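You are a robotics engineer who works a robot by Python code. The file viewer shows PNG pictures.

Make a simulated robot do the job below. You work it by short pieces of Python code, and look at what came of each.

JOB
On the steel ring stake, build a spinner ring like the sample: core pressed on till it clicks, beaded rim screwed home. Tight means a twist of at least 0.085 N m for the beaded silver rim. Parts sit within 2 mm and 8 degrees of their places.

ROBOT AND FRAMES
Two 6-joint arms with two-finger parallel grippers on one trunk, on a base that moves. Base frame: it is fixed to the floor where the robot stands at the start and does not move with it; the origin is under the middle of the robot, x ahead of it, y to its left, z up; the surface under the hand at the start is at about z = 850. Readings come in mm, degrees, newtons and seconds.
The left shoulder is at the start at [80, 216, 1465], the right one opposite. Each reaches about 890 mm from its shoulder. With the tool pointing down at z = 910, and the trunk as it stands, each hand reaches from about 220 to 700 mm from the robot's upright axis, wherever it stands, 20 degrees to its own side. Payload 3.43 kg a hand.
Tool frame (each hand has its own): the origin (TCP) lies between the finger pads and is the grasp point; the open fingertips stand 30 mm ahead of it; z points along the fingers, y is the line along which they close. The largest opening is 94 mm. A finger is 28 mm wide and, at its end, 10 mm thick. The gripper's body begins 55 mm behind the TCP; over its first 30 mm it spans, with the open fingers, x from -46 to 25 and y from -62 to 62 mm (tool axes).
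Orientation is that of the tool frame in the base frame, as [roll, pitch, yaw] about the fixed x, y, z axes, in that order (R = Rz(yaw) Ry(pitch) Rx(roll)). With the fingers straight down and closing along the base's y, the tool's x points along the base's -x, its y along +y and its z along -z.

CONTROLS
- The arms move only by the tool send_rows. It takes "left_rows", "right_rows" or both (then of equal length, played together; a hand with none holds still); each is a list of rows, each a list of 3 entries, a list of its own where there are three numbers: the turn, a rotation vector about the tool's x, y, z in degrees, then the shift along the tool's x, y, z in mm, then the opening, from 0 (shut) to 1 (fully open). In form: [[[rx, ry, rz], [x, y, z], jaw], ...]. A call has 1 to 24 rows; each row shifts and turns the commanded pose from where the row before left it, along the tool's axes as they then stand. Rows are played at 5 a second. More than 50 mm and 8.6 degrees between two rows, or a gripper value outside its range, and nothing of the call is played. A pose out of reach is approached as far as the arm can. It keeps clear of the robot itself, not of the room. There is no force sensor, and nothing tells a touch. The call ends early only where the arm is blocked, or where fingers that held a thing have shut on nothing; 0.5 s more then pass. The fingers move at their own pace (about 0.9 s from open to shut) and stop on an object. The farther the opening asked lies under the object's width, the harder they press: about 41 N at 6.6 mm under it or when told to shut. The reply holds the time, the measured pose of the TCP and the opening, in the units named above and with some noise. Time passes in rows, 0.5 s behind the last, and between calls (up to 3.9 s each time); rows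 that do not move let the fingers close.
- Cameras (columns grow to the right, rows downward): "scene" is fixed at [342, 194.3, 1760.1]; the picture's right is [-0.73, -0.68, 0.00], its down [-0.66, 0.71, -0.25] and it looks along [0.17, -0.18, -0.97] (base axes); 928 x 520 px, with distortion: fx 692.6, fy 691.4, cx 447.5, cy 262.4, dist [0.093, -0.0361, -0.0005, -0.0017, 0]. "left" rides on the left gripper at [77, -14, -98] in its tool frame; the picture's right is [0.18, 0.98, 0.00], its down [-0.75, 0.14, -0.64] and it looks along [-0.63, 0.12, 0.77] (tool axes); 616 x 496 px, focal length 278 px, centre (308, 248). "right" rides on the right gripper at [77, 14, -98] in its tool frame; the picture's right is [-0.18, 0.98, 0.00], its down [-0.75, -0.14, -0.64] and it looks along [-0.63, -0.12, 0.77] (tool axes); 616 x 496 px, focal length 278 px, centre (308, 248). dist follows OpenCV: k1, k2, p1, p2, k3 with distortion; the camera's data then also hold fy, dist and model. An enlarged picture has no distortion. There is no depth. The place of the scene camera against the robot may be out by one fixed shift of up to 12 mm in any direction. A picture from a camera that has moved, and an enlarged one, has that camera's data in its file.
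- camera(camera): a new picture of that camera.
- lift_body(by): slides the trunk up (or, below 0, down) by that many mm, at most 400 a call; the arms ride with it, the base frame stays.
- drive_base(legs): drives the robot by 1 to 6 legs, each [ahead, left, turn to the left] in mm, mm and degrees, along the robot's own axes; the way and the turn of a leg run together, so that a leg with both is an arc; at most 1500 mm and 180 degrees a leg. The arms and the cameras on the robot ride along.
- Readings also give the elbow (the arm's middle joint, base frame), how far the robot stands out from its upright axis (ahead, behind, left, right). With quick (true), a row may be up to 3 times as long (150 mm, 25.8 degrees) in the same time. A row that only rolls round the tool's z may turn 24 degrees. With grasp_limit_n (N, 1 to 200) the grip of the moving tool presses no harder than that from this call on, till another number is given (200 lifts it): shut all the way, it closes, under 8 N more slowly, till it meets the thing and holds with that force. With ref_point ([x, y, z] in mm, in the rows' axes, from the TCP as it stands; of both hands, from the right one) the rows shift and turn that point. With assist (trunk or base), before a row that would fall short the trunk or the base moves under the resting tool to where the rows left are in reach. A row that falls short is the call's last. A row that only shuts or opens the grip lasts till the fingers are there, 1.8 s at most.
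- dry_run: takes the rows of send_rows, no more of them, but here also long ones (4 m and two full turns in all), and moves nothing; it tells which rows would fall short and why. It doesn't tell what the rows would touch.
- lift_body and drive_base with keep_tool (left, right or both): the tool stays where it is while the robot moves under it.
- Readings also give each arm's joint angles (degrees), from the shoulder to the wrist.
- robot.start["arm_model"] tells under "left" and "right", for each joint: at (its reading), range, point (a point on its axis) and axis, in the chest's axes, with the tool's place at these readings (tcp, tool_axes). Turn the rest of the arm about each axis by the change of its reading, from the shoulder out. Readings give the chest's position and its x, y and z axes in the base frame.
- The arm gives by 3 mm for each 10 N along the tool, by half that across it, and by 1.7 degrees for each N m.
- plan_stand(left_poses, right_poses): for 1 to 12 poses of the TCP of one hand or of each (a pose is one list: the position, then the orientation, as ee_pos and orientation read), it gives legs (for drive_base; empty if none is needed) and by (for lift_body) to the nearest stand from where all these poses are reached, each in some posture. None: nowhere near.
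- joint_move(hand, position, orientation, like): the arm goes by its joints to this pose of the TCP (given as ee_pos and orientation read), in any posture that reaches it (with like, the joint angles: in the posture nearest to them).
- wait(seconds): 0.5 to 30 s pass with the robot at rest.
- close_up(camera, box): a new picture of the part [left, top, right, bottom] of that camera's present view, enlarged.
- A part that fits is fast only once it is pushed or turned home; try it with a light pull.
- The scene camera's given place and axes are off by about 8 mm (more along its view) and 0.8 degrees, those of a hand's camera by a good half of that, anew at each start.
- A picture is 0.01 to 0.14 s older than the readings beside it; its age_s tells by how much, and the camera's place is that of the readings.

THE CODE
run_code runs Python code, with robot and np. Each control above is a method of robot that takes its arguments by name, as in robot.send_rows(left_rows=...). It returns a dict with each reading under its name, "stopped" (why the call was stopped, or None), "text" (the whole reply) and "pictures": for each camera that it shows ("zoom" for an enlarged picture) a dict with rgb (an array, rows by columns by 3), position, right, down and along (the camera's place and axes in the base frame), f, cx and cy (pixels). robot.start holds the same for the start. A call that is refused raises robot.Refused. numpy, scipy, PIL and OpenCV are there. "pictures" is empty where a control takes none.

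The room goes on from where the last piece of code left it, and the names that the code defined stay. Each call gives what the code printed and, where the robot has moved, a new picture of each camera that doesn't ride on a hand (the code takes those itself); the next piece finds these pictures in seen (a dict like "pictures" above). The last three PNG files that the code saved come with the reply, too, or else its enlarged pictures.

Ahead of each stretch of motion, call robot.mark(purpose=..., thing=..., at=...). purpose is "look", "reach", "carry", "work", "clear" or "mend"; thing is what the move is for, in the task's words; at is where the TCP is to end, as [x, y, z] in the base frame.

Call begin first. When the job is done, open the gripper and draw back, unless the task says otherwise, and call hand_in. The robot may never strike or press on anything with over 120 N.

Request:
begin()

```text
The code runs in /workdir/runs/start0.
time: 0.0
left_ee_pos: [441.1, 321.0, 998.8]
left_orientation: [180.0, 0.0, 179.9]
left_opening: 93.8
left_joint angles: [16.2, 5.5, 0.0, 108.9, 0.0, -114.4, -16.2]
left_elbow: [149.9, 235.5, 1107.8]
right_ee_pos: [433.5, -155.3, 999.3]
right_orientation: [-180.0, 0.0, 180.0]
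right_opening: 94.2
right_joint angles: [-9.6, 2.8, 0.0, 112.1, 0.0, -114.9, 9.6]
right_elbow: [134.8, -208.1, 1105.7]
trunk travel left (down, up): [-796.0, 44.0]
robot x, y, heading: [-0.9, 1.3, -0.1]
stands out: [490.0, 332.0, 383.0, 304.0]
chest position: [0.1, -0.7, 1464.2]
chest axes: [[1.0, 0.0, -0.0002], [0.0, 1.0, 0.0], [0.0002, 0.0, 1.0]]
at 0 s; pictures: scene
```

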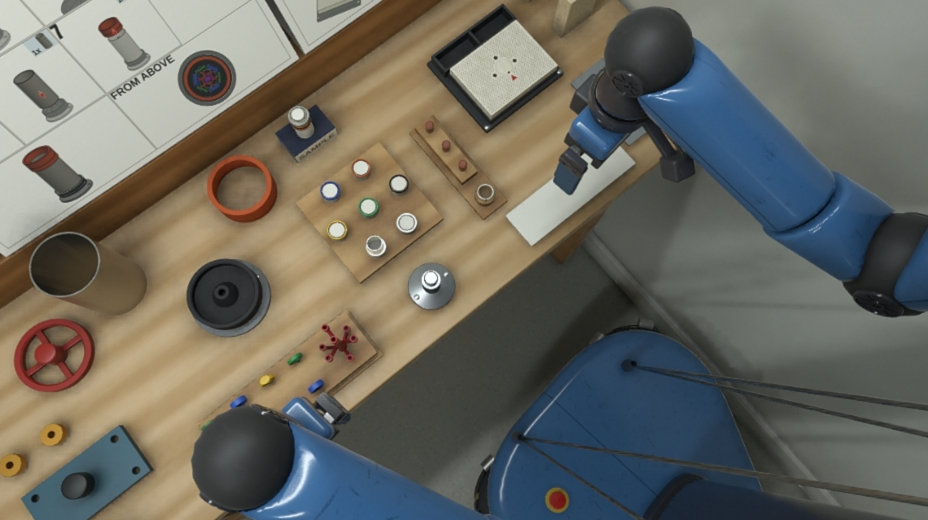

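```python
from PIL import Image
import json
print({k:(v if k not in('pictures','text') else '') for k,v in robot.start.items()})
def save(p,name):
    Image.fromarray(np.asarray(p['rgb']).astype(np.uint8)).save(name)
Z={}
for n,box in dict(tray=[290,135,450,290],sample=[265,90,350,170],stake=[392,250,472,320]).items():
    r=robot.close_up(camera='scene',box=box)
    p=r['pictures']['zoom'];Z[n]=p
    print(n,{k:(v if k!='rgb' else v.shape) for k,v in p.items()})
    save(p,n+'.png')
```

```text
{'stopped': None, 'text': '', 'time': 0.0, 'left_ee_pos': [441.1, 321.0, 998.8], 'left_orientation': [180.0, 0.0, 179.9], 'left_opening': 93.8, 'left_joint angles': [16.2, 5.5, 0.0, 108.9, 0.0, -114.4, -16.2], 'left_elbow': [149.9, 235.5, 1107.8], 'right_ee_pos': [433.5, -155.3, 999.3], 'right_orientation': [-180.0, 0.0, 180.0], 'right_opening': 94.2, 'right_joint angles': [-9.6, 2.8, 0.0, 112.1, 0.0, -114.9, 9.6], 'right_elbow': [134.8, -208.1, 1105.7], 'trunk travel left (down, up)': [-796.0, 44.0], 'robot x, y, heading': [-0.9, 1.3, -0.1], 'stands out': [490.0, 332.0, 383.0, 304.0], 'chest position': [0.1, -0.7, 1464.2], 'chest axes': [[1.0, 0.0, -0.0002], [0.0, 1.0, 0.0], [0.0002, 0.0, 1.0]], 'pictures': '', 'arm_model': {'left': {'at': [16.22, 5.46, 0.0, 108.93, 0.02, -114.37, -16.19], 'range': [[-107.0, 107.0], [-66.0, 124.0], [0.0, 0.0], [2.0, 147.0], [-164.0, 164.0], [-115.0, 115.0], [-172.0, 172.0]], 'point': [[79.7, 215.6, 102.1], [79.7, 215.6, 0.2], [89.7, 218.5, -108.0], [148.3, 235.5, -357.0], [251.8, 265.6, -348.8], [440.6, 320.6, -259.6], [440.7, 320.6, -329.6]], 'axis': [[-0.0002, 0.0, 1.0], [0.2794, -0.9602, 0.0], [0.0, 0.0, 0.0], [0.2794, -0.9602, 0.0], [-0.8744, -0.2544, -0.413], [0.2793, -0.9602, 0.0003], [-0.0005, 0.0002, 1.0]], 'slides': [False, False, False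, False, False, False, False], 'tcp': [440.7, 320.6, -464.6], 'tool_axes': [[-1.0, -0.0005, -0.0005], [-0.0005, 1.0, -0.0002], [0.0005, -0.0002, -1.0]]}, 'right': {'at': [-9.57, 2.83, 0.0, 112.09, 0.0, -114.93, 9.57], 'range': [[-107.0, 107.0], [-66.0, 124.0], [0.0, 0.0], [2.0, 147.0], [-164.0, 164.0], [-115.0, 115.0], [-172.0, 172.0]], 'point': [[79.7, -215.7, 102.1], [79.7, -215.7, 0.2], [85.1, -214.8, -108.4], [133.9, -206.5, -359.9], [240.2, -188.6, -350.7], [433.3, -156.1, -259.6], [433.3, -156.1, -329.6]], 'axis': [[0.0002, 0.0, -1.0], [0.1662, -0.9861, 0.0], [0.0, 0.0, 0.0], [0.1662, -0.9861, 0.0], [0.8942, 0.1507, 0.4216], [0.1662, -0.9861, 0.0], [0.0002, 0.0, -1.0]], 'slides': [False, False, False, False, False, False, False], 'tcp': [433.3, -156.1, -464.6], 'tool_axes': [[-1.0, 0.0, -0.0002], [0.0, 1.0, 0.0], [0.0002, 0.0, -1.0]]}}}
tray {'position': array([ 342. ,  194.3, 1760.1]), 'right': array([-0.7309, -0.6825,  0.    ]), 'down': array([-0.6609,  0.7078, -0.2494]), 'along': array([ 0.1703, -0.1823, -0.9684]), 'f': 2318.3, 'cx': 721.7, 'cy': 425.7, 'age_s': 0.06, 'rgb': (518, 928, 3)}
sample {'position': array([ 342. ,  194.3, 1760.1]), 'right': array([-0.7309, -0.6825,  0.    ]), 'down': array([-0.6609,  0.7078, -0.2494]), 'along': array([ 0.1703, -0.1823, -0.9684]), 'f': 4513.9, 'cx': 1368.1, 'cy': 1116.3, 'age_s': 0.06, 'rgb': (518, 928, 3)}
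stake {'position': array([ 342. ,  194.3, 1760.1]), 'right': array([-0.7309, -0.6825,  0.    ]), 'down': array([-0.6609,  0.7078, -0.2494]), 'along': array([ 0.1703, -0.1823, -0.9684]), 'f': 5123.8, 'cx': 578.2, 'cy': 91.5, 'age_s': 0.06, 'rgb': (518, 928, 3)}
at 0 s; pictures: tray.png, sample.png, stake.png
```

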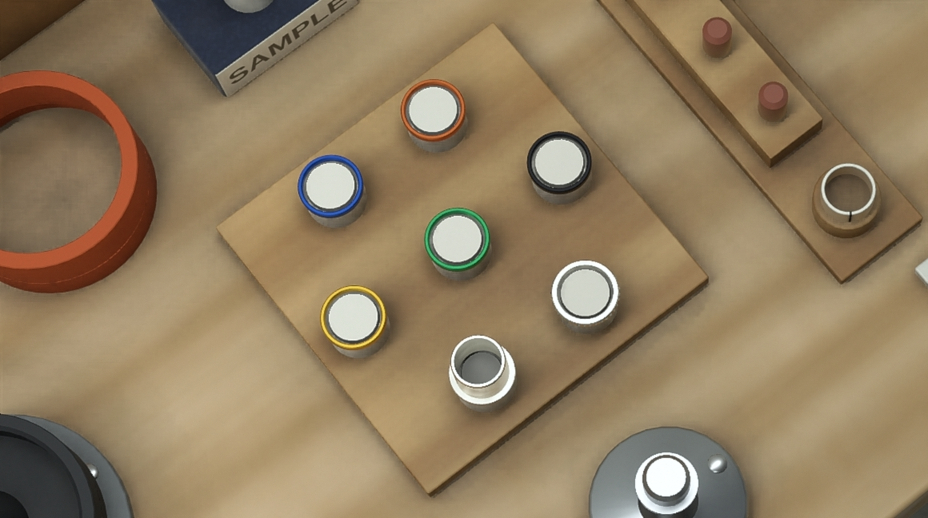

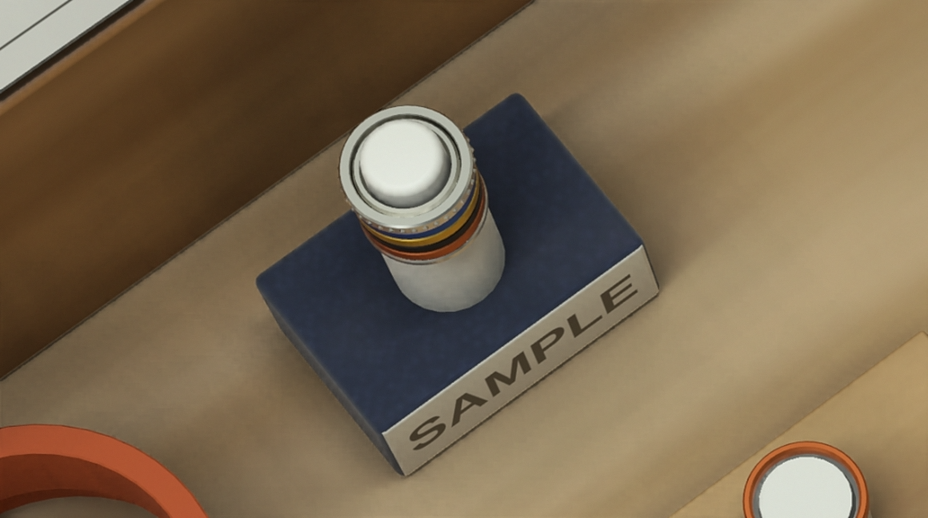

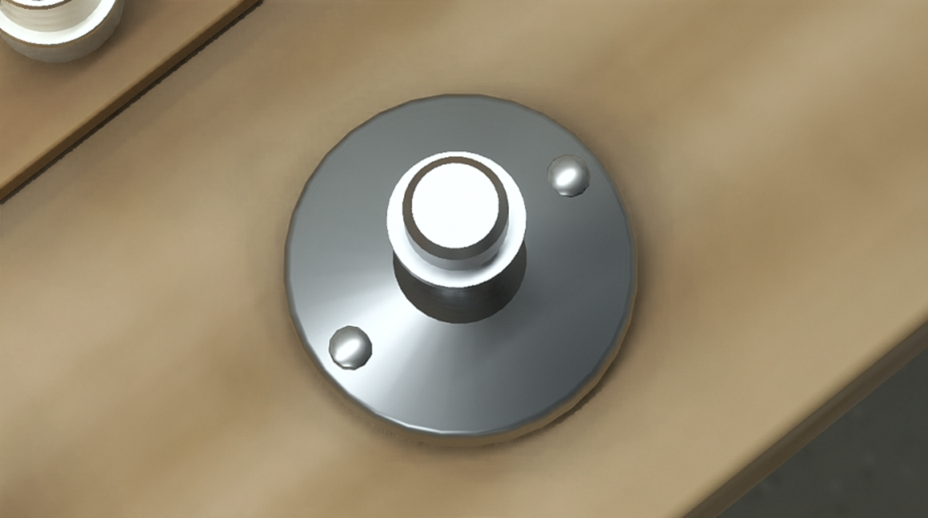

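```python
r=robot.close_up(camera='scene',box=[280,103,320,143]); p=r['pictures']['zoom'];Z['s2']=p;save(p,'s2.png');print(p['f'])
H={}
for c in ['left','right']:
    r=robot.camera(camera=c);p=r['pictures'][c];H[c+'0']=p;save(p,c+'.png');print({k:(v if k!='rgb' else v.shape) for k,v in p.items()})
```

```text
9037.1
{'position': array([ 363.2,  307.1, 1096.4]), 'right': array([-0.185 ,  0.9827, -0.001 ]), 'down': array([0.753 , 0.1424, 0.6423]), 'along': array([ 0.6314,  0.118 , -0.7664]), 'f': 278.0, 'cx': 308.0, 'cy': 248.0, 'age_s': 0.033, 'rgb': (496, 616, 3)}
{'position': array([ 356. , -141.3, 1098.1]), 'right': array([1.840e-01, 9.829e-01, 5.000e-04]), 'down': array([ 0.7532, -0.1413,  0.6424]), 'along': array([ 0.6315, -0.1179, -0.7664]), 'f': 278.0, 'cx': 308.0, 'cy': 248.0, 'age_s': 0.046, 'rgb': (496, 616, 3)}
at 0 s; pictures: s2.png, left.png, right.png
```

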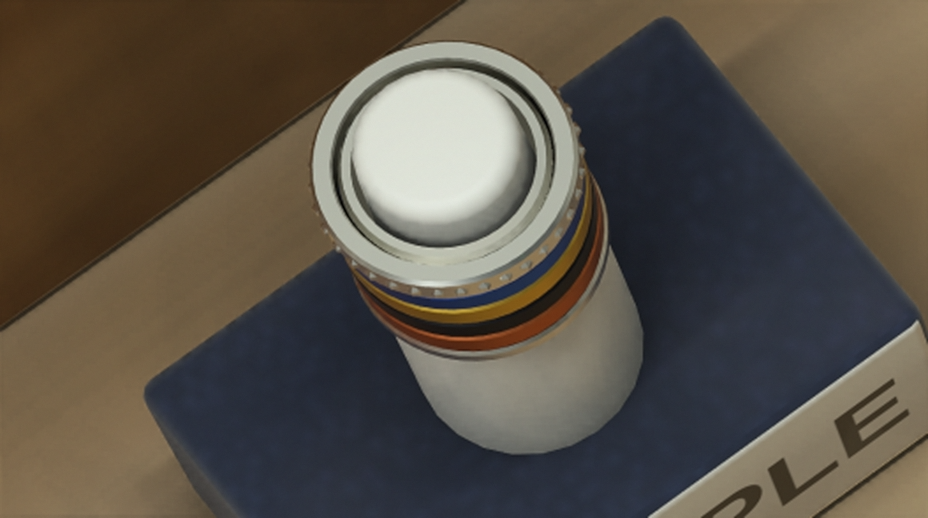

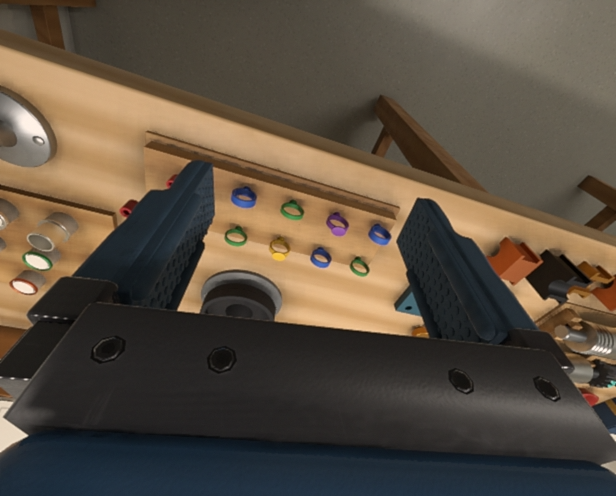

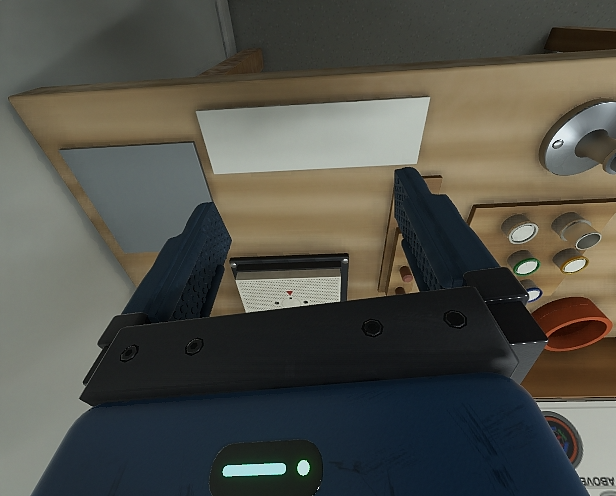

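```python
def zoom(cam,box,name,rot=False):
    r=robot.close_up(camera=cam,box=box); p=r['pictures']['zoom'];Z[name]=p
    im=Image.fromarray(np.asarray(p['rgb']).astype(np.uint8))
    if rot: im=im.rotate(180)
    im.save(name+'.png')
    print(name,{k:(v if k!='rgb' else v.shape) for k,v in p.items()})
    return p
zoom('right',[490,195,616,310],'r_tray')
zoom('right',[516,85,616,190],'r_stake')
zoom('left',[0,185,120,310],'l_tray')
```

```text
r_tray {'position': array([ 356. , -141.3, 1098.1]), 'right': array([1.840e-01, 9.829e-01, 5.000e-04]), 'down': array([ 0.7532, -0.1413,  0.6424]), 'along': array([ 0.6315, -0.1179, -0.7664]), 'f': 1198.9, 'cx': -712.4, 'cy': 228.6, 'age_s': 0.046, 'rgb': (496, 616, 3)}
r_stake {'position': array([ 356. , -141.3, 1098.1]), 'right': array([1.840e-01, 9.829e-01, 5.000e-04]), 'down': array([ 0.7532, -0.1413,  0.6424]), 'along': array([ 0.6315, -0.1179, -0.7664]), 'f': 1313.0, 'cx': -838.9, 'cy': 770.0, 'age_s': 0.046, 'rgb': (496, 616, 3)}
l_tray {'position': array([ 363.2,  307.1, 1096.4]), 'right': array([-0.185 ,  0.9827, -0.001 ]), 'down': array([0.753 , 0.1424, 0.6423]), 'along': array([ 0.6314,  0.118 , -0.7664]), 'f': 1102.9, 'cx': 1222.1, 'cy': 250.0, 'age_s': 0.033, 'rgb': (496, 616, 3)}
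at 0 s; pictures: r_tray.png, r_stake.png, l_tray.png
```

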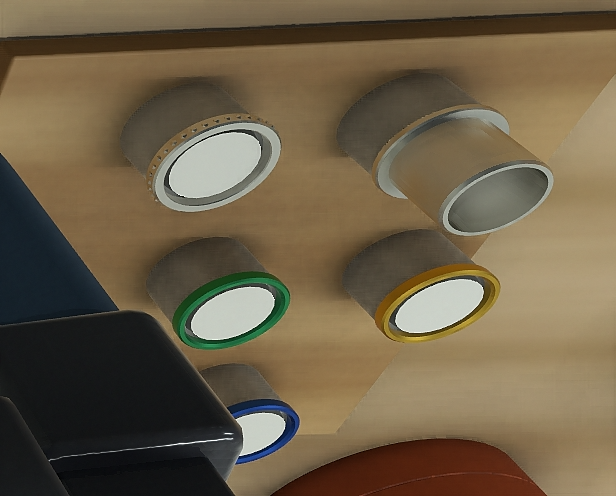

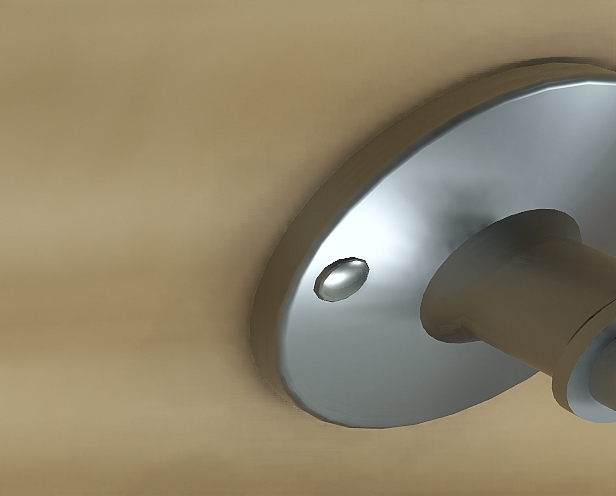

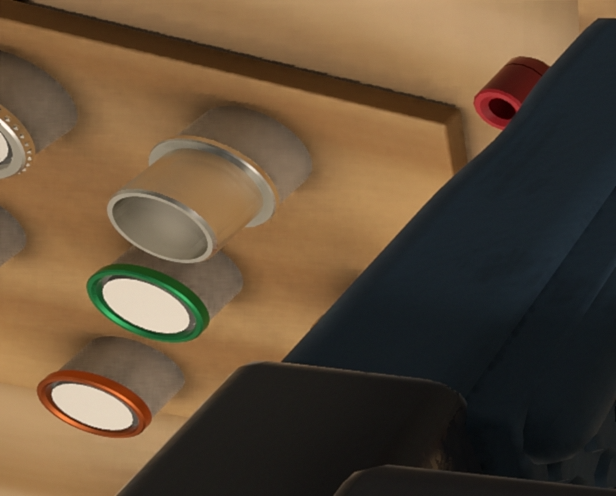

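```python
zoom('scene',[355,205,425,262],'core')
zoom('scene',[460,170,510,220],'other')
zoom('scene',[0,0,400,260],'poster')
```

```text
core {'position': array([ 342. ,  194.3, 1760.1]), 'right': array([-0.7309, -0.6825,  0.    ]), 'down': array([-0.6609,  0.7078, -0.2494]), 'along': array([ 0.1703, -0.1823, -0.9684]), 'f': 6293.9, 'cx': 985.3, 'cy': 522.0, 'age_s': 0.06, 'rgb': (518, 928, 3)}
other {'position': array([ 342. ,  194.3, 1760.1]), 'right': array([-0.7309, -0.6825,  0.    ]), 'down': array([-0.6609,  0.7078, -0.2494]), 'along': array([ 0.1703, -0.1823, -0.9684]), 'f': 7180.0, 'cx': 75.5, 'cy': 957.8, 'age_s': 0.06, 'rgb': (518, 928, 3)}
poster {'position': array([ 342. ,  194.3, 1760.1]), 'right': array([-0.7309, -0.6825,  0.    ]), 'down': array([-0.6609,  0.7078, -0.2494]), 'along': array([ 0.1703, -0.1823, -0.9684]), 'f': 1396.2, 'cx': 946.0, 'cy': 522.7, 'age_s': 0.06, 'rgb': (518, 928, 3)}
at 0 s; pictures: core.png, other.png, poster.png
```

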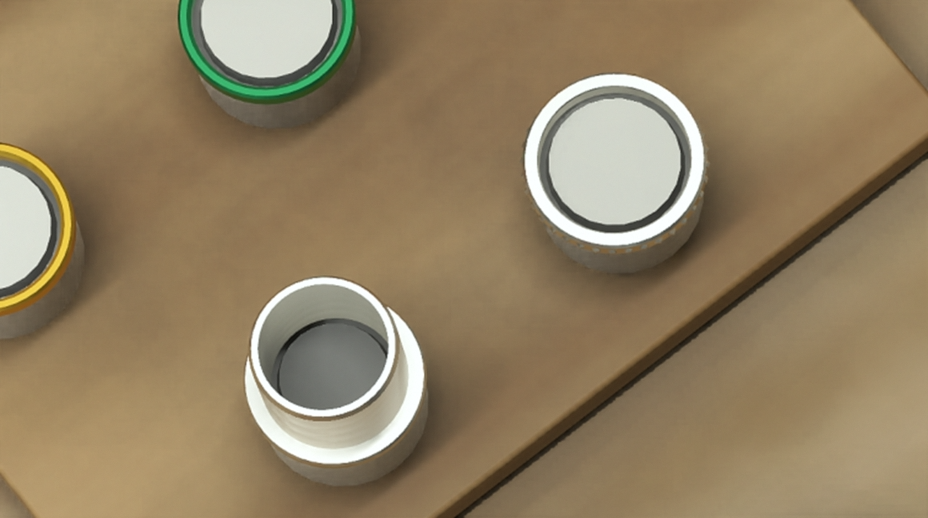

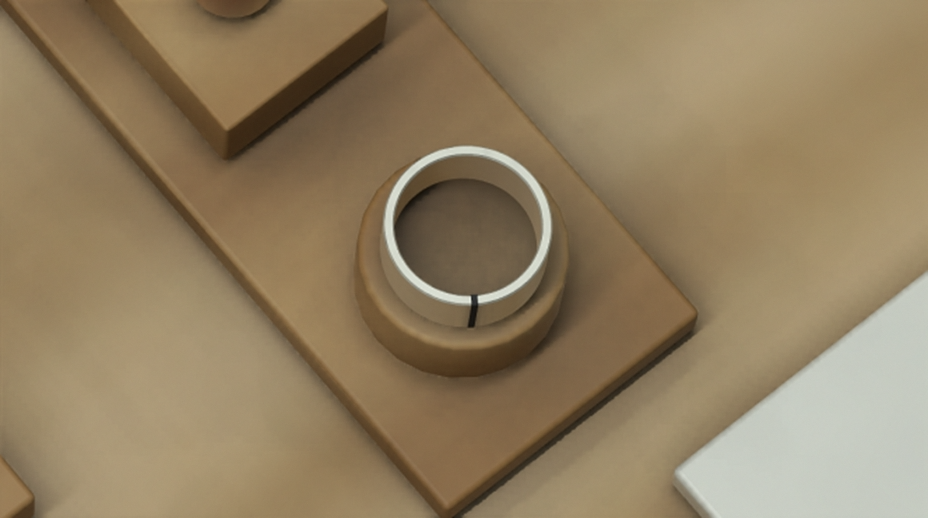

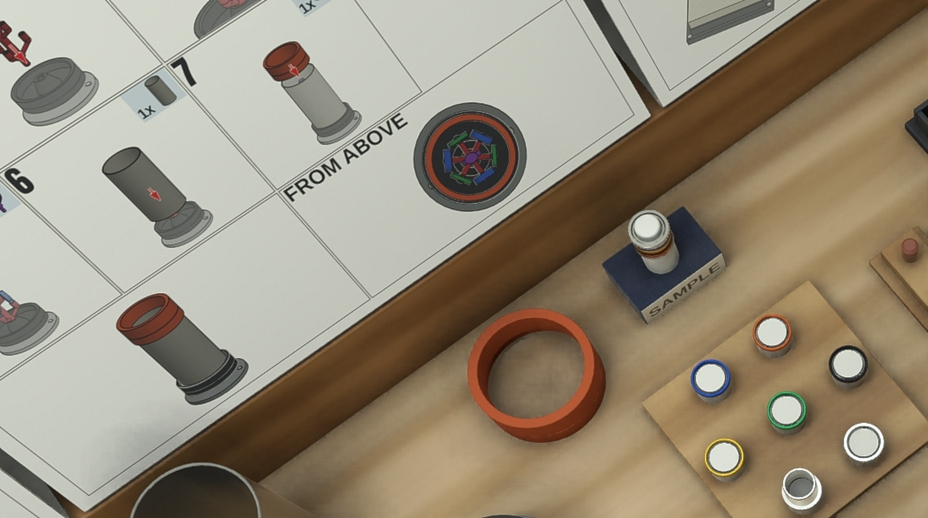

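```python
import cv2
from scipy.spatial.transform import Rotation as Rot
from scipy.optimize import least_squares
np.set_printoptions(precision=2,suppress=True,linewidth=160)
def ray(p,u,v):
    d=np.array(p['along'])+np.array(p['right'])*(u-p['cx'])/p['f']+np.array(p['down'])*(v-p['cy'])/p['f']
    return np.array(p['position'],float),d/np.linalg.norm(d)
def proj(p,X):
    X=np.asarray(X,float)-p['position']
    z=X@p['along']
    return np.stack([p['cx']+p['f']*(X@p['right'])/z,p['cy']+p['f']*(X@p['down'])/z],-1)
def onz(p,u,v,z):
    o,d=ray(p,u,v);return o+d*(z-o[2])/d[2]
def tri(obs):
    A=np.zeros((3,3));b=np.zeros(3);R=[]
    for p,u,v in obs:
        o,d=ray(p,u,v);M=np.eye(3)-np.outer(d,d);A+=M;b+=M@o;R.append((o,M))
    X=np.linalg.solve(A,b)
    return X,np.array([np.linalg.norm(M@(X-o)) for o,M in R])
S=dict(orange=(433,110),blue=(331,186),black=(559,162),green=(457,239),yellow=(353,317),rim=(585,292),core=(477,361))
Rr=dict(rim=(215,165),green=(231,313),yellow=(438,306),core=(497,199))
L=dict(green=(147,305),orange=(94,406),core=(161,227))
for k in S:
    o=[(Z['tray'],*S[k])]
    if k in Rr: print(k,'S+R',*tri(o+[(Z['r_tray'],*Rr[k])]))
    if k in L: print(k,'S+L',*tri(o+[(Z['l_tray'],*L[k])]))
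    if k in L and k in Rr: print(k,'R+L',*tri([(Z['r_tray'],*Rr[k]),(Z['l_tray'],*L[k])]))
for k in S: print(k,onz(Z['tray'],*S[k],875))
print(onz(Z['stake'],455,205,900),onz(Z['stake'],460,264,856))
```

```text
orange S+L [679.34   9.71 865.54] [1.3 1.3]
green S+R [618.14  51.03 880.27] [10.16 10.16]
green S+L [632.76  42.01 863.2 ] [0.54 0.54]
green R+L [614.74  58.98 876.2 ] [2.25 2.25]
yellow S+R [624.86 101.81 880.7 ] [10.16 10.16]
rim S+R [564.88  31.65 881.95] [9.83 9.83]
core S+R [572.01  82.65 897.15] [9.57 9.57]
core S+L [585.56  74.89 878.48] [0.31 0.31]
core R+L [568.62  90.9  892.38] [1.74 1.74]
orange [674.77  10.83 875.  ]
blue [681.74  62.41 875.  ]
black [621.43  -8.05 875.  ]
green [628.51  43.68 875.  ]
yellow [635.76  95.36 875.  ]
rim [575.34  24.63 875.  ]
core [586.78  74.61 875.  ]
[494.99  61.64 900.  ] [494.64  62.2  856.  ]
at 0 s; pictures: none, as the robot has not moved
```

```python
zoom('left',[120,140,280,320],'l_f1')
zoom('left',[370,180,530,350],'l_f2')
zoom('scene',[530,110,640,210],'s_rg')
pts=[[660,25,903],[668,78,903],[660,25,950],[480,76,915],[480,76,965],[567,91,905]]
print(robot.plan_stand(left_poses=[p+[180,0,180] for p in pts])['text'])
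print(robot.plan_stand(right_poses=[p+[180,0,180] for p in pts])['text'])
```

```text
l_f1 {'position': array([ 363.2,  307.1, 1096.4]), 'right': array([-0.18,  0.98, -0.  ]), 'down': array([0.75, 0.14, 0.64]), 'along': array([ 0.63,  0.12, -0.77]), 'f': 765.9, 'cx': 605.6, 'cy': 297.6, 'age_s': 0.033, 'rgb': (496, 616, 3)}
l_f2 {'position': array([ 363.2,  307.1, 1096.4]), 'right': array([-0.18,  0.98, -0.  ]), 'down': array([0.75, 0.14, 0.64]), 'along': array([ 0.63,  0.12, -0.77]), 'f': 811.0, 'cx': -106.3, 'cy': 198.4, 'age_s': 0.033, 'rgb': (496, 616, 3)}
s_rg {'position': array([ 342. ,  194.3, 1760.1]), 'right': array([-0.73, -0.68,  0.  ]), 'down': array([-0.66,  0.71, -0.25]), 'along': array([ 0.17, -0.18, -0.97]), 'f': 3601.6, 'cx': -247.2, 'cy': 789.3, 'age_s': 0.06, 'rgb': (518, 928, 3)}
legs: [[225.0, 0.0, 0.0]]
by: 0.0
legs: [[225.0, 75.0, 0.0]]
by: 0.0
at 0 s; pictures: scene, l_f1.png, l_f2.png, s_rg.png
```

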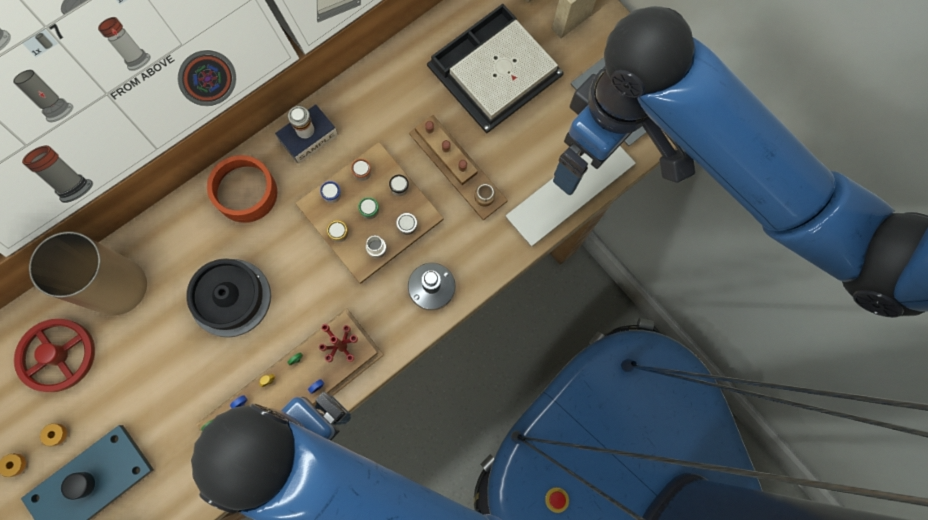

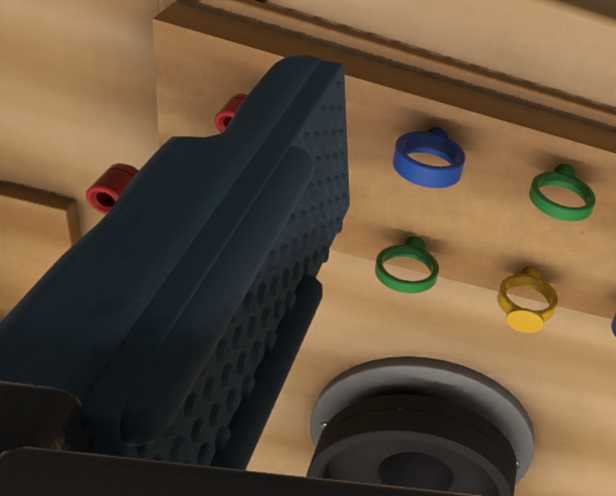

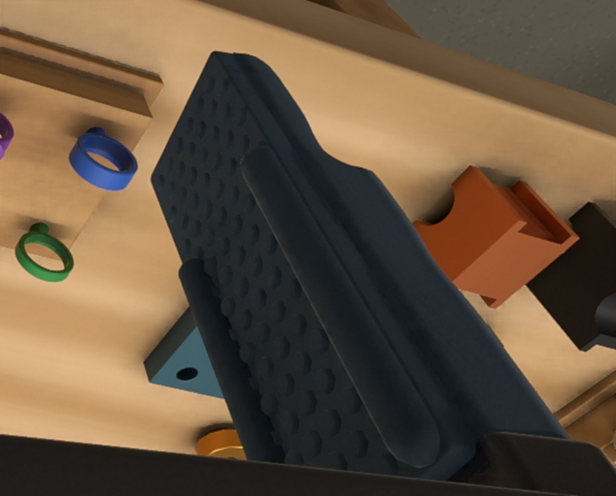

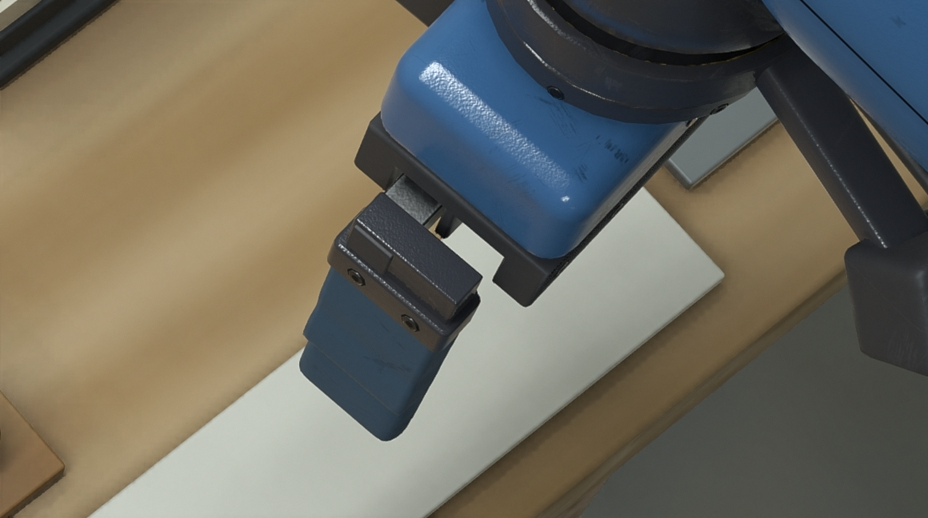

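```python
st=robot.start
Rl=Rot.from_euler('xyz',st['left_orientation'],degrees=True).as_matrix()
tcp=np.array(H['left0']['position'])-Rl@np.array([77,-14,-98.])
for nm,sy in (('l_f1',-1),('l_f2',1)):
    for sx in (1,-1):
        print(nm,proj(Z[nm],tcp+Rl@np.array([14*sx,47*sy,30])))
sc=st['pictures']['scene']
print('base front',onz(sc,530,395,300),onz(sc,590,340,300),onz(sc,490,460,300))
print('bench edge',onz(H['left0'],0,32,850),onz(H['left0'],616,237,850),onz(H['right0'],616,58,850),onz(H['right0'],12,97,850))
R0=Rot.from_euler('xyz',[180,0,180],degrees=True).as_matrix()
for tgt in pts:
    d=R0.T@(np.array(tgt)-st['left_ee_pos'])
    print(tgt,robot.dry_run(left_rows=[[[0,0,0],list(d),1.0]])['text'])
```

```text
l_f1 [353.68  71.53]
l_f1 [356.64 204.36]
l_f2 [163.55  52.97]
l_f2 [108.21 173.75]
base front [279.79  10.25 300.  ] [ 262.68 -162.42  300.  ] [253.36 163.06 300.  ]
bench edge [412.17  96.36 850.  ] [486.46 680.34 850.  ] [422.01  78.54 850.  ] [ 361.89 -383.14  850.  ]
[660, 25, 903] left hand would fall short: row 1 (row 1: the arm is stretched; short by 28.0 mm and 0.0 degrees; the last pose is in reach with the trunk moved by -50.0 mm; with assist the robot looks for a place from which the rows are in reach)
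[668, 78, 903] left hand would fall short: row 1 (row 1: the arm is stretched; short by 20.0 mm and 0.0 degrees; the last pose is in reach with the trunk moved by -50.0 mm; with assist the robot looks for a place from which the rows are in reach)
[660, 25, 950] every row is in reach
[480, 76, 915] every row is in reach
[480, 76, 965] every row is in reach
[567, 91, 905] every row is in reach
at 0 s; pictures: scene
```

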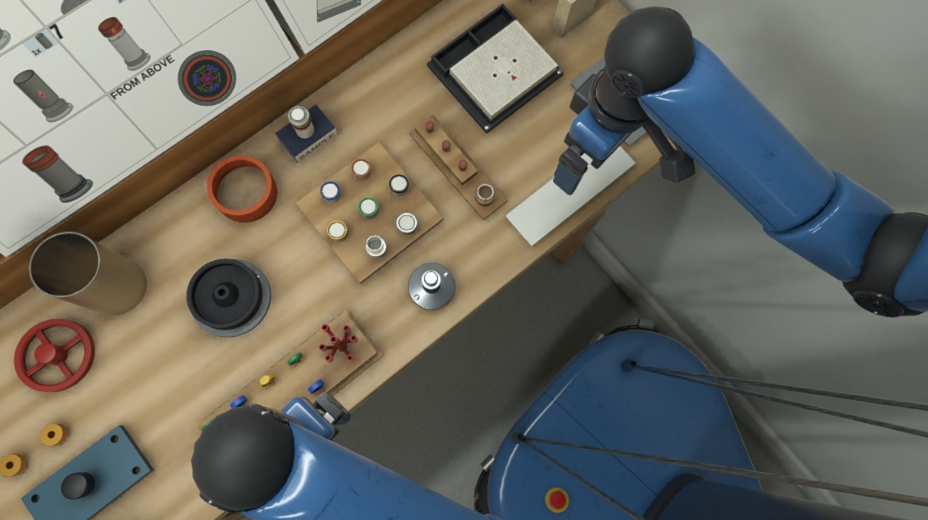

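```python
robot.mark(purpose='reach',thing='core',at=[521,321,999])
r=robot.drive_base(legs=[[80,0,0]])
print(r['text'])
last=r
p=robot.camera(camera='left');print(p['text']);p=p['pictures']['left'];H['left1']=p;save(p,'left.png');print({k:(v if k!='rgb' else v.shape) for k,v in p.items()})
p=robot.camera(camera='right')['pictures']['right'];H['right1']=p;save(p,'right.png')
```

```text
time: 1.5
left_ee_pos: [516.6, 320.5, 999.9]
left_orientation: [180.0, 0.1, -180.0]
left_opening: 93.8
left_joint angles: [16.2, 5.5, 0.0, 108.9, 0.0, -114.3, -16.2]
left_elbow: [226.3, 236.5, 1107.9]
right_ee_pos: [509.0, -154.4, 1001.2]
right_orientation: [-180.0, 0.1, -179.9]
right_opening: 94.2
right_joint angles: [-9.6, 2.8, 0.0, 112.1, 0.0, -114.9, 9.6]
right_elbow: [216.6, -208.6, 1106.1]
trunk travel left (down, up): [-796.0, 44.0]
robot x, y, heading: [74.0, 1.4, 0.2]
stands out: [487.0, 377.0, 383.0, 304.0]
chest position: [75.1, -0.3, 1464.8]
chest axes: [[1.0, 0.0014, 0.0022], [-0.0014, 1.0, 0.0], [-0.0022, 0.0, 1.0]]
taken
{'position': array([ 439.2,  306.8, 1097.6]), 'right': array([-0.18,  0.98,  0.  ]), 'down': array([0.75, 0.14, 0.64]), 'along': array([ 0.63,  0.12, -0.77]), 'f': 278.0, 'cx': 308.0, 'cy': 248.0, 'age_s': 0.027, 'rgb': (496, 616, 3)}
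at 2 s; pictures: scene, left.png, right.png
```

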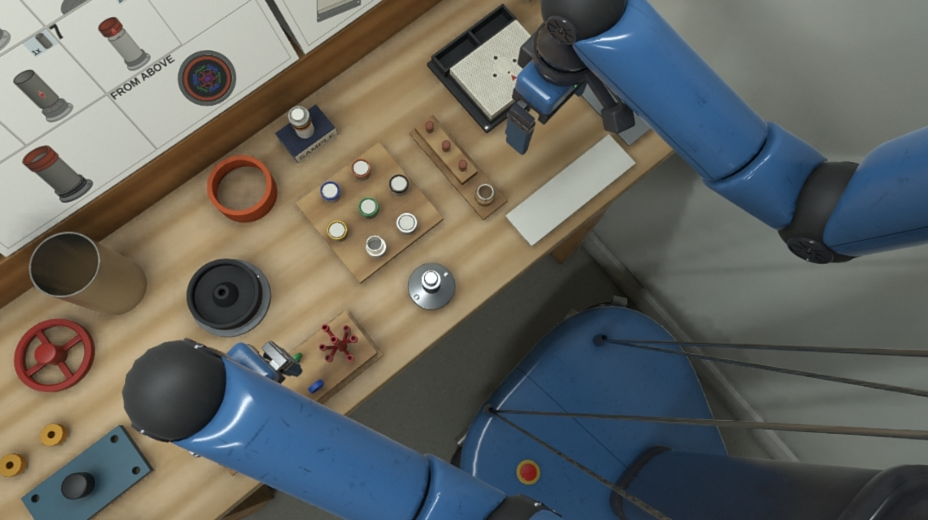

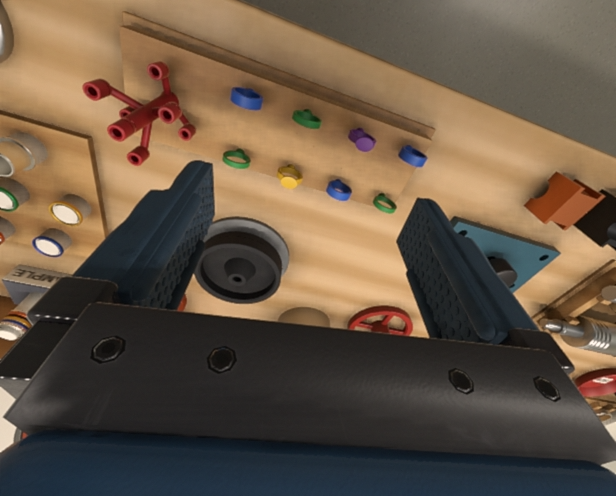

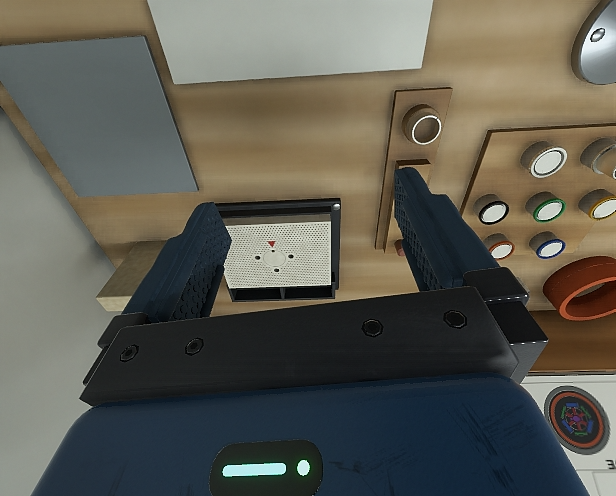

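```python
zoom('left',[0,285,70,355],'l1_sample',rot=True)
zoom('left',[0,120,110,270],'l1_tray')
zoom('right',[465,130,616,270],'r1_tray')
```

```text
l1_sample {'position': array([ 439.2,  306.8, 1097.6]), 'right': array([-0.18,  0.98,  0.  ]), 'down': array([0.75, 0.14, 0.64]), 'along': array([ 0.63,  0.12, -0.77]), 'f': 1969.5, 'cx': 2182.4, 'cy': -262.2, 'age_s': 0.027, 'rgb': (496, 616, 3)}
l1_tray {'position': array([ 439.2,  306.8, 1097.6]), 'right': array([-0.18,  0.98,  0.  ]), 'down': array([0.75, 0.14, 0.64]), 'along': array([ 0.63,  0.12, -0.77]), 'f': 919.1, 'cx': 1018.5, 'cy': 423.3, 'age_s': 0.027, 'rgb': (496, 616, 3)}
r1_tray {'position': array([ 431.5, -140.2, 1098.4]), 'right': array([0.18, 0.98, 0.  ]), 'down': array([ 0.75, -0.14,  0.64]), 'along': array([ 0.63, -0.12, -0.77]), 'f': 984.8, 'cx': -475.2, 'cy': 418.1, 'age_s': 0.039, 'rgb': (496, 616, 3)}
at 2 s; pictures: l1_sample.png, l1_tray.png, r1_tray.png
```

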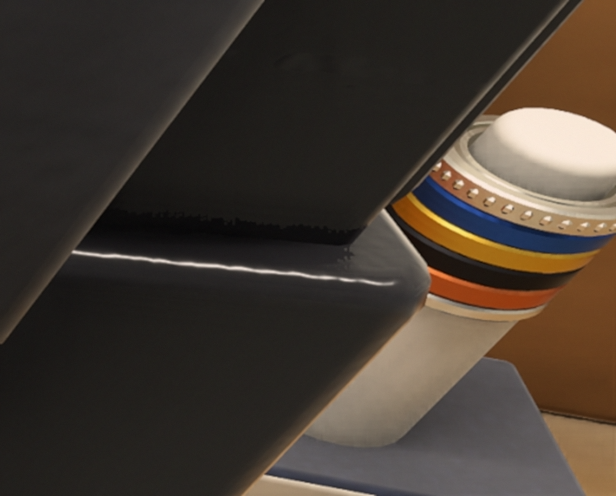

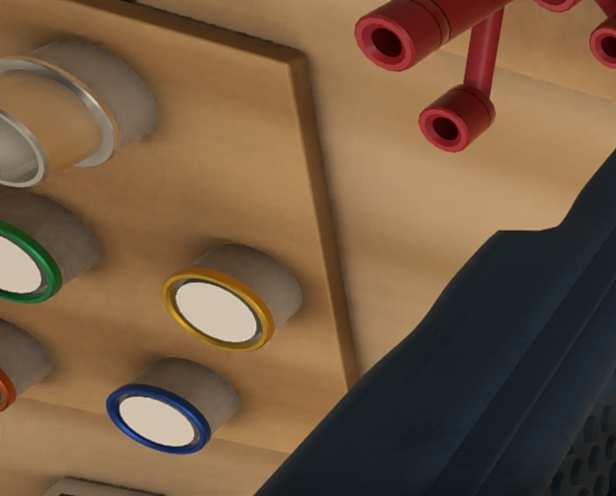

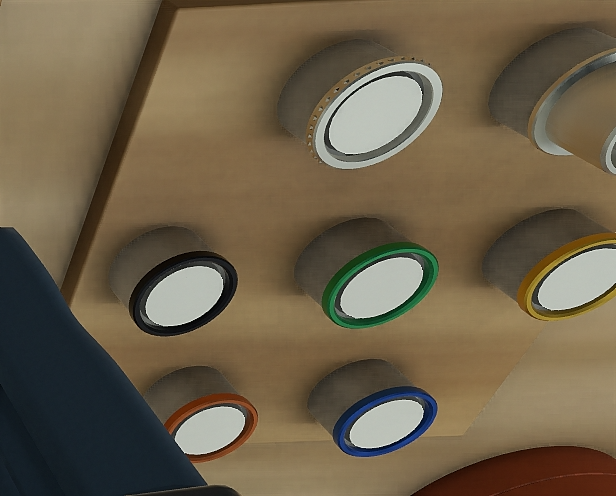

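```python
import pickle
HAND='left'
CAMOFF=np.array([77,-14,-98.])
M={}
def mosaic(name,k=4,box=(0,0,616,372),cam='left'):
    w,h=616/k,496/k
    x0,y0,x1,y1=box
    nx=int(np.ceil((x1-x0)/w-1e-6));ny=int(np.ceil((y1-y0)/h-1e-6))
    img=np.zeros((496*ny,616*nx,3),np.uint8);ps=[]
    for j in range(ny):
        for i in range(nx):
            b=[x0+i*w,y0+j*h,x0+(i+1)*w,y0+(j+1)*h]
            p=robot.close_up(camera=cam,box=b)['pictures']['zoom'];ps.append(p)
            ex=(308-b[0])*k;ey=(248-b[1])*k
            if abs(p['f']-278*k)>0.3 or abs(p['cx']-ex)>0.3 or abs(p['cy']-ey)>0.3: print('tile off',b,p['f'],p['cx'],p['cy'],ex,ey)
            img[j*496:(j+1)*496,i*616:(i+1)*616]=p['rgb']
    m={q:np.mean([np.array(p[q]) for p in ps],0) for q in('position','right','down','along')}
    m.update(rgb=img,f=278.*k,cx=(308-x0)*k-0.5,cy=(248-y0)*k-0.5,k=k,box=box,cmdP=cmdP.copy(),cmdR=cmdR.copy(),read={q:v for q,v in last.items() if q not in('pictures','text')},spread=np.ptp([p['position'] for p in ps],axis=0))
    M[name]=m
    return m
def show(m,name='view.png',w=1232,crop=None,rot=False):
    im=Image.fromarray(m['rgb'])
    if crop: im=im.crop(crop)
    if w: im=im.resize((w,int(im.size[1]*w/im.size[0])),Image.LANCZOS)
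    if rot: im=im.rotate(180)
    im.save(name)
cmdP=np.array([516.4,320.6,999.7]);cmdR=R0.copy();jaw=1.0
LOG=[]
def Ryaw(a): return Rot.from_euler('z',a,degrees=True).as_matrix()@R0
def play(poses,**kw):
    global cmdP,cmdR,jaw,last
    rows=[];P,R=cmdP,cmdR
    for p,Rn,j in poses:
        rows.append([[float(x) for x in Rot.from_matrix(R.T@Rn).as_rotvec(degrees=True)],[float(x) for x in R.T@(p-P)],float(j)]);P,R=np.array(p,float),Rn
    r=robot.send_rows(left_rows=rows,**kw)
    cmdP,cmdR,jaw,last=P,R,rows[-1][2],r
    LOG.append((cmdP.copy(),cmdR.copy(),{q:v for q,v in r.items() if q not in('pictures','text')}))
    Rm=Rot.from_euler('xyz',r['left_orientation'],degrees=True).as_matrix()
    print('t',r['time'],'stop',r['stopped'],'cmd',cmdP,'err',np.array(r['left_ee_pos'])-cmdP,'rot err',Rot.from_matrix(Rm@cmdR.T).as_rotvec(degrees=True),'open',r['left_opening'],'q',r['left_joint angles'],'chest',r['chest position'])
    return r
def path(way,n=None,j=None,R=None,v=150.,jspan=(0,1),**kw):
    # smooth Bezier-like curve from the commanded pose through control points, eased in time
    C=np.array([cmdP]+[np.array(w,float) for w in way])
    from scipy.interpolate import BSpline
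    k=min(2,len(C)-1);t=np.r_[[0]*k,np.linspace(0,1,len(C)-k+1),[1]*k]
    X=BSpline(t,C,k)(np.linspace(0,1,600));s=np.r_[0,np.cumsum(np.linalg.norm(np.diff(X,axis=0),axis=1))]
    if n is None: n=int(min(24,max(2,np.ceil(s[-1]/v*5+1.5))))
    j1=jaw if j is None else j;R1=cmdR if R is None else R
    rv=Rot.from_matrix(cmdR.T@R1).as_rotvec()
    poses=[]
    for i in range(1,n+1):
        u=i/n;e=u*u*(3-2*u)
        p=np.array([np.interp(e*s[-1],s,X[:,a]) for a in range(3)]) if s[-1]>1e-9 else C[-1]
        uj=np.clip((u-jspan[0])/(jspan[1]-jspan[0]),0,1)
        poses.append((p,cmdR@Rot.from_rotvec(rv*e).as_matrix(),jaw+(j1-jaw)*uj))
    return play(poses,**kw)
m=mosaic('p1');print(m['spread'],m['position'])
robot.mark(purpose='reach',thing='core',at=[568,90,908])
r=path([[528,165,985]],j=0.7)
print(r['pictures'].keys())
m=mosaic('p2');print(m['spread'],m['position']);show(m)
```

```text
[0. 0. 0.] [ 439.2  306.8 1097.6]
t 3.4 stop None cmd [528. 165. 985.] err [ 2.9  1.7 -0.8] rot err [ 0.  -0.1  0.3] open 66.0 q [-7.6, 4.7, 0.0, 107.1, 0.0, -111.6, 7.7] chest [78.1, -0.3, 1464.4]
dict_keys([])
[0. 0. 0.] [ 454.3  153.2 1081.9]
at 3 s; pictures: scene, view.png
```

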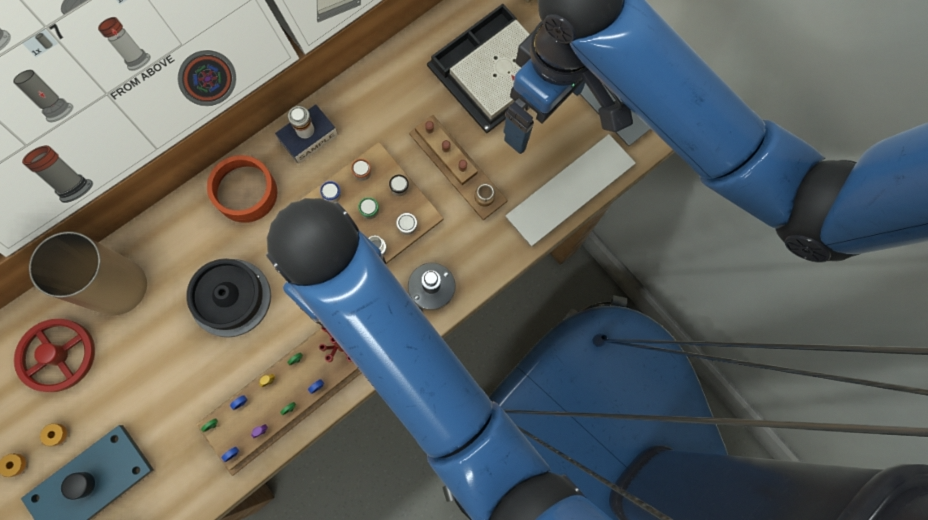

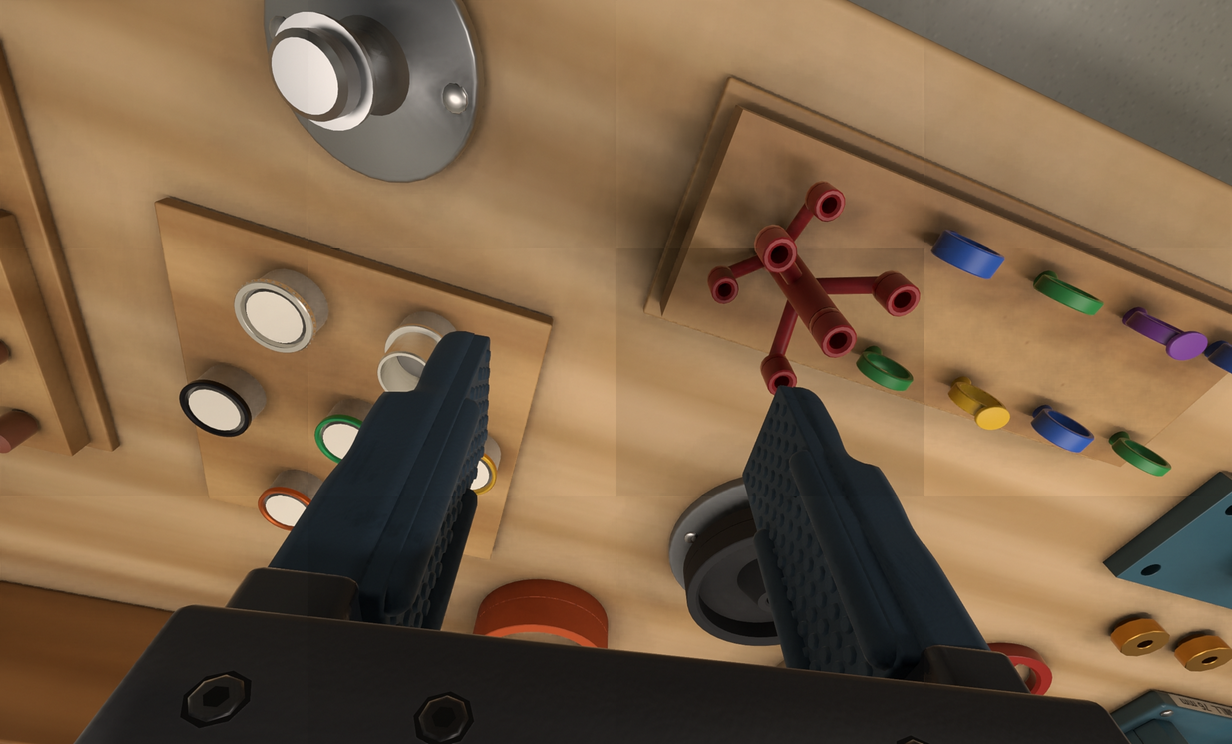

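```python
m=M['p2']
print('rim',tri([(m,275*2,316*2),(Z['r_tray'],215,165)]))
print('stake top', [onz(m,305*2,77*2,z) for z in (895,905,915)], 'base', onz(m,372*2,62*2,856))
cmdP=cmdP+np.array([3,1.7,-0.8])
robot.mark(purpose='reach',thing='core',at=[568,90,908])
r=path([[538,100,968]],j=0.55)
m=mosaic('p3');print(m['spread'],m['position']);show(m)
```

```text
rim (array([561.63,  40.39, 874.53]), array([0.43, 0.43]))
stake top [array([480.06,  72.48, 895.  ]), array([478.68,  76.8 , 905.  ]), array([477.3 ,  81.12, 915.  ])] base [477.35  77.41 856.  ]
t 4.7 stop None cmd [538. 100. 968.] err [ 1.1 -0.7  2. ] rot err [ 0.1 -0.1  0.3] open 51.9 q [-17.2, 7.7, 0.0, 100.5, -0.2, -108.1, 17.3] chest [78.0, -0.2, 1464.4]
[0. 0. 0.] [ 462.1   83.6 1065.4]
at 5 s; pictures: scene, view.png
```

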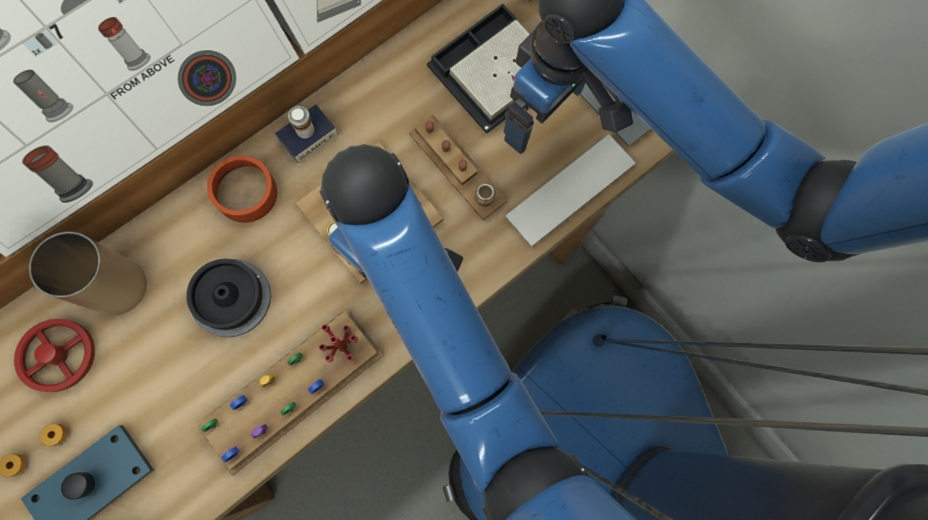

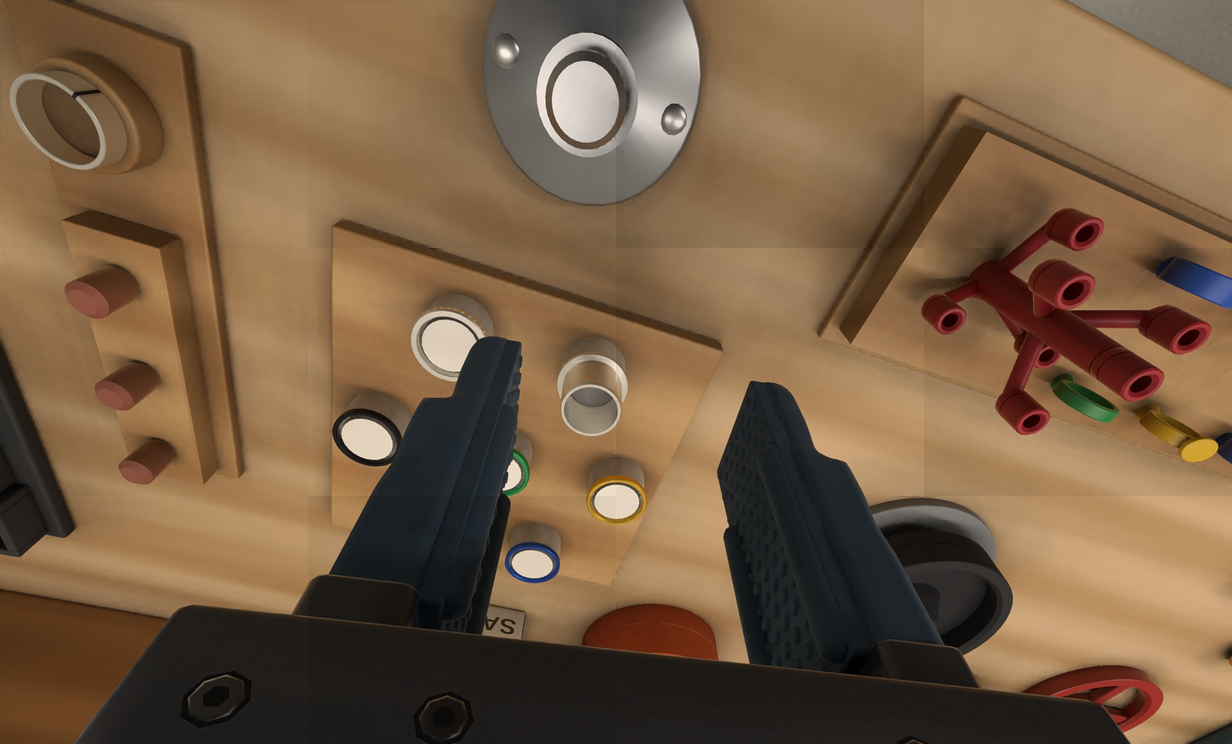

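```python
from PIL import ImageDraw
def crops(items,name,half=60,scale=3,cols=3,gamma=0.6):
    W=2*half*scale;rows=int(np.ceil(len(items)/cols));out=Image.new('RGB',(W*cols,W*rows))
    for i,(m,u,v) in enumerate(items):
        u,v=int(u),int(v)
        a=(255*(m['rgb']/255.)**gamma).astype(np.uint8)
        im=Image.fromarray(a).crop((u-half,v-half,u+half,v+half)).resize((W,W),Image.BICUBIC)
        d=ImageDraw.Draw(im)
        for x in range((u-half)//20*20+20,u+half,20):
            X=(x-(u-half)+.5)*scale;d.line([X,0,X,8],fill='yellow');d.text((X+2,8),str(x),fill='yellow')
            for y in range((v-half)//20*20+20,v+half,20):
                Y=(y-(v-half)+.5)*scale;d.ellipse([X-1,Y-1,X+1,Y+1],fill='red')
        for y in range((v-half)//20*20+20,v+half,20):
            Y=(y-(v-half)+.5)*scale;d.line([0,Y,8,Y],fill='yellow');d.text((10,Y-4),str(y),fill='yellow')
        out.paste(im,((i%cols)*W,(i//cols)*W))
    out.save(name)
crops([(M['p1'],850,652),(M['p2'],978,674),(M['p3'],1040,684),(M['p1'],1672,792),(M['p2'],1560,774),(M['p3'],1502,762)],'a.png')
crops([(M['p1'],860,856),(M['p2'],976,874),(M['p3'],1034,884),(M['p1'],1586,966),(M['p2'],1486,950),(M['p3'],1434,944)],'b.png')
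```

```text
at 5 s; pictures: a.png, b.png
```

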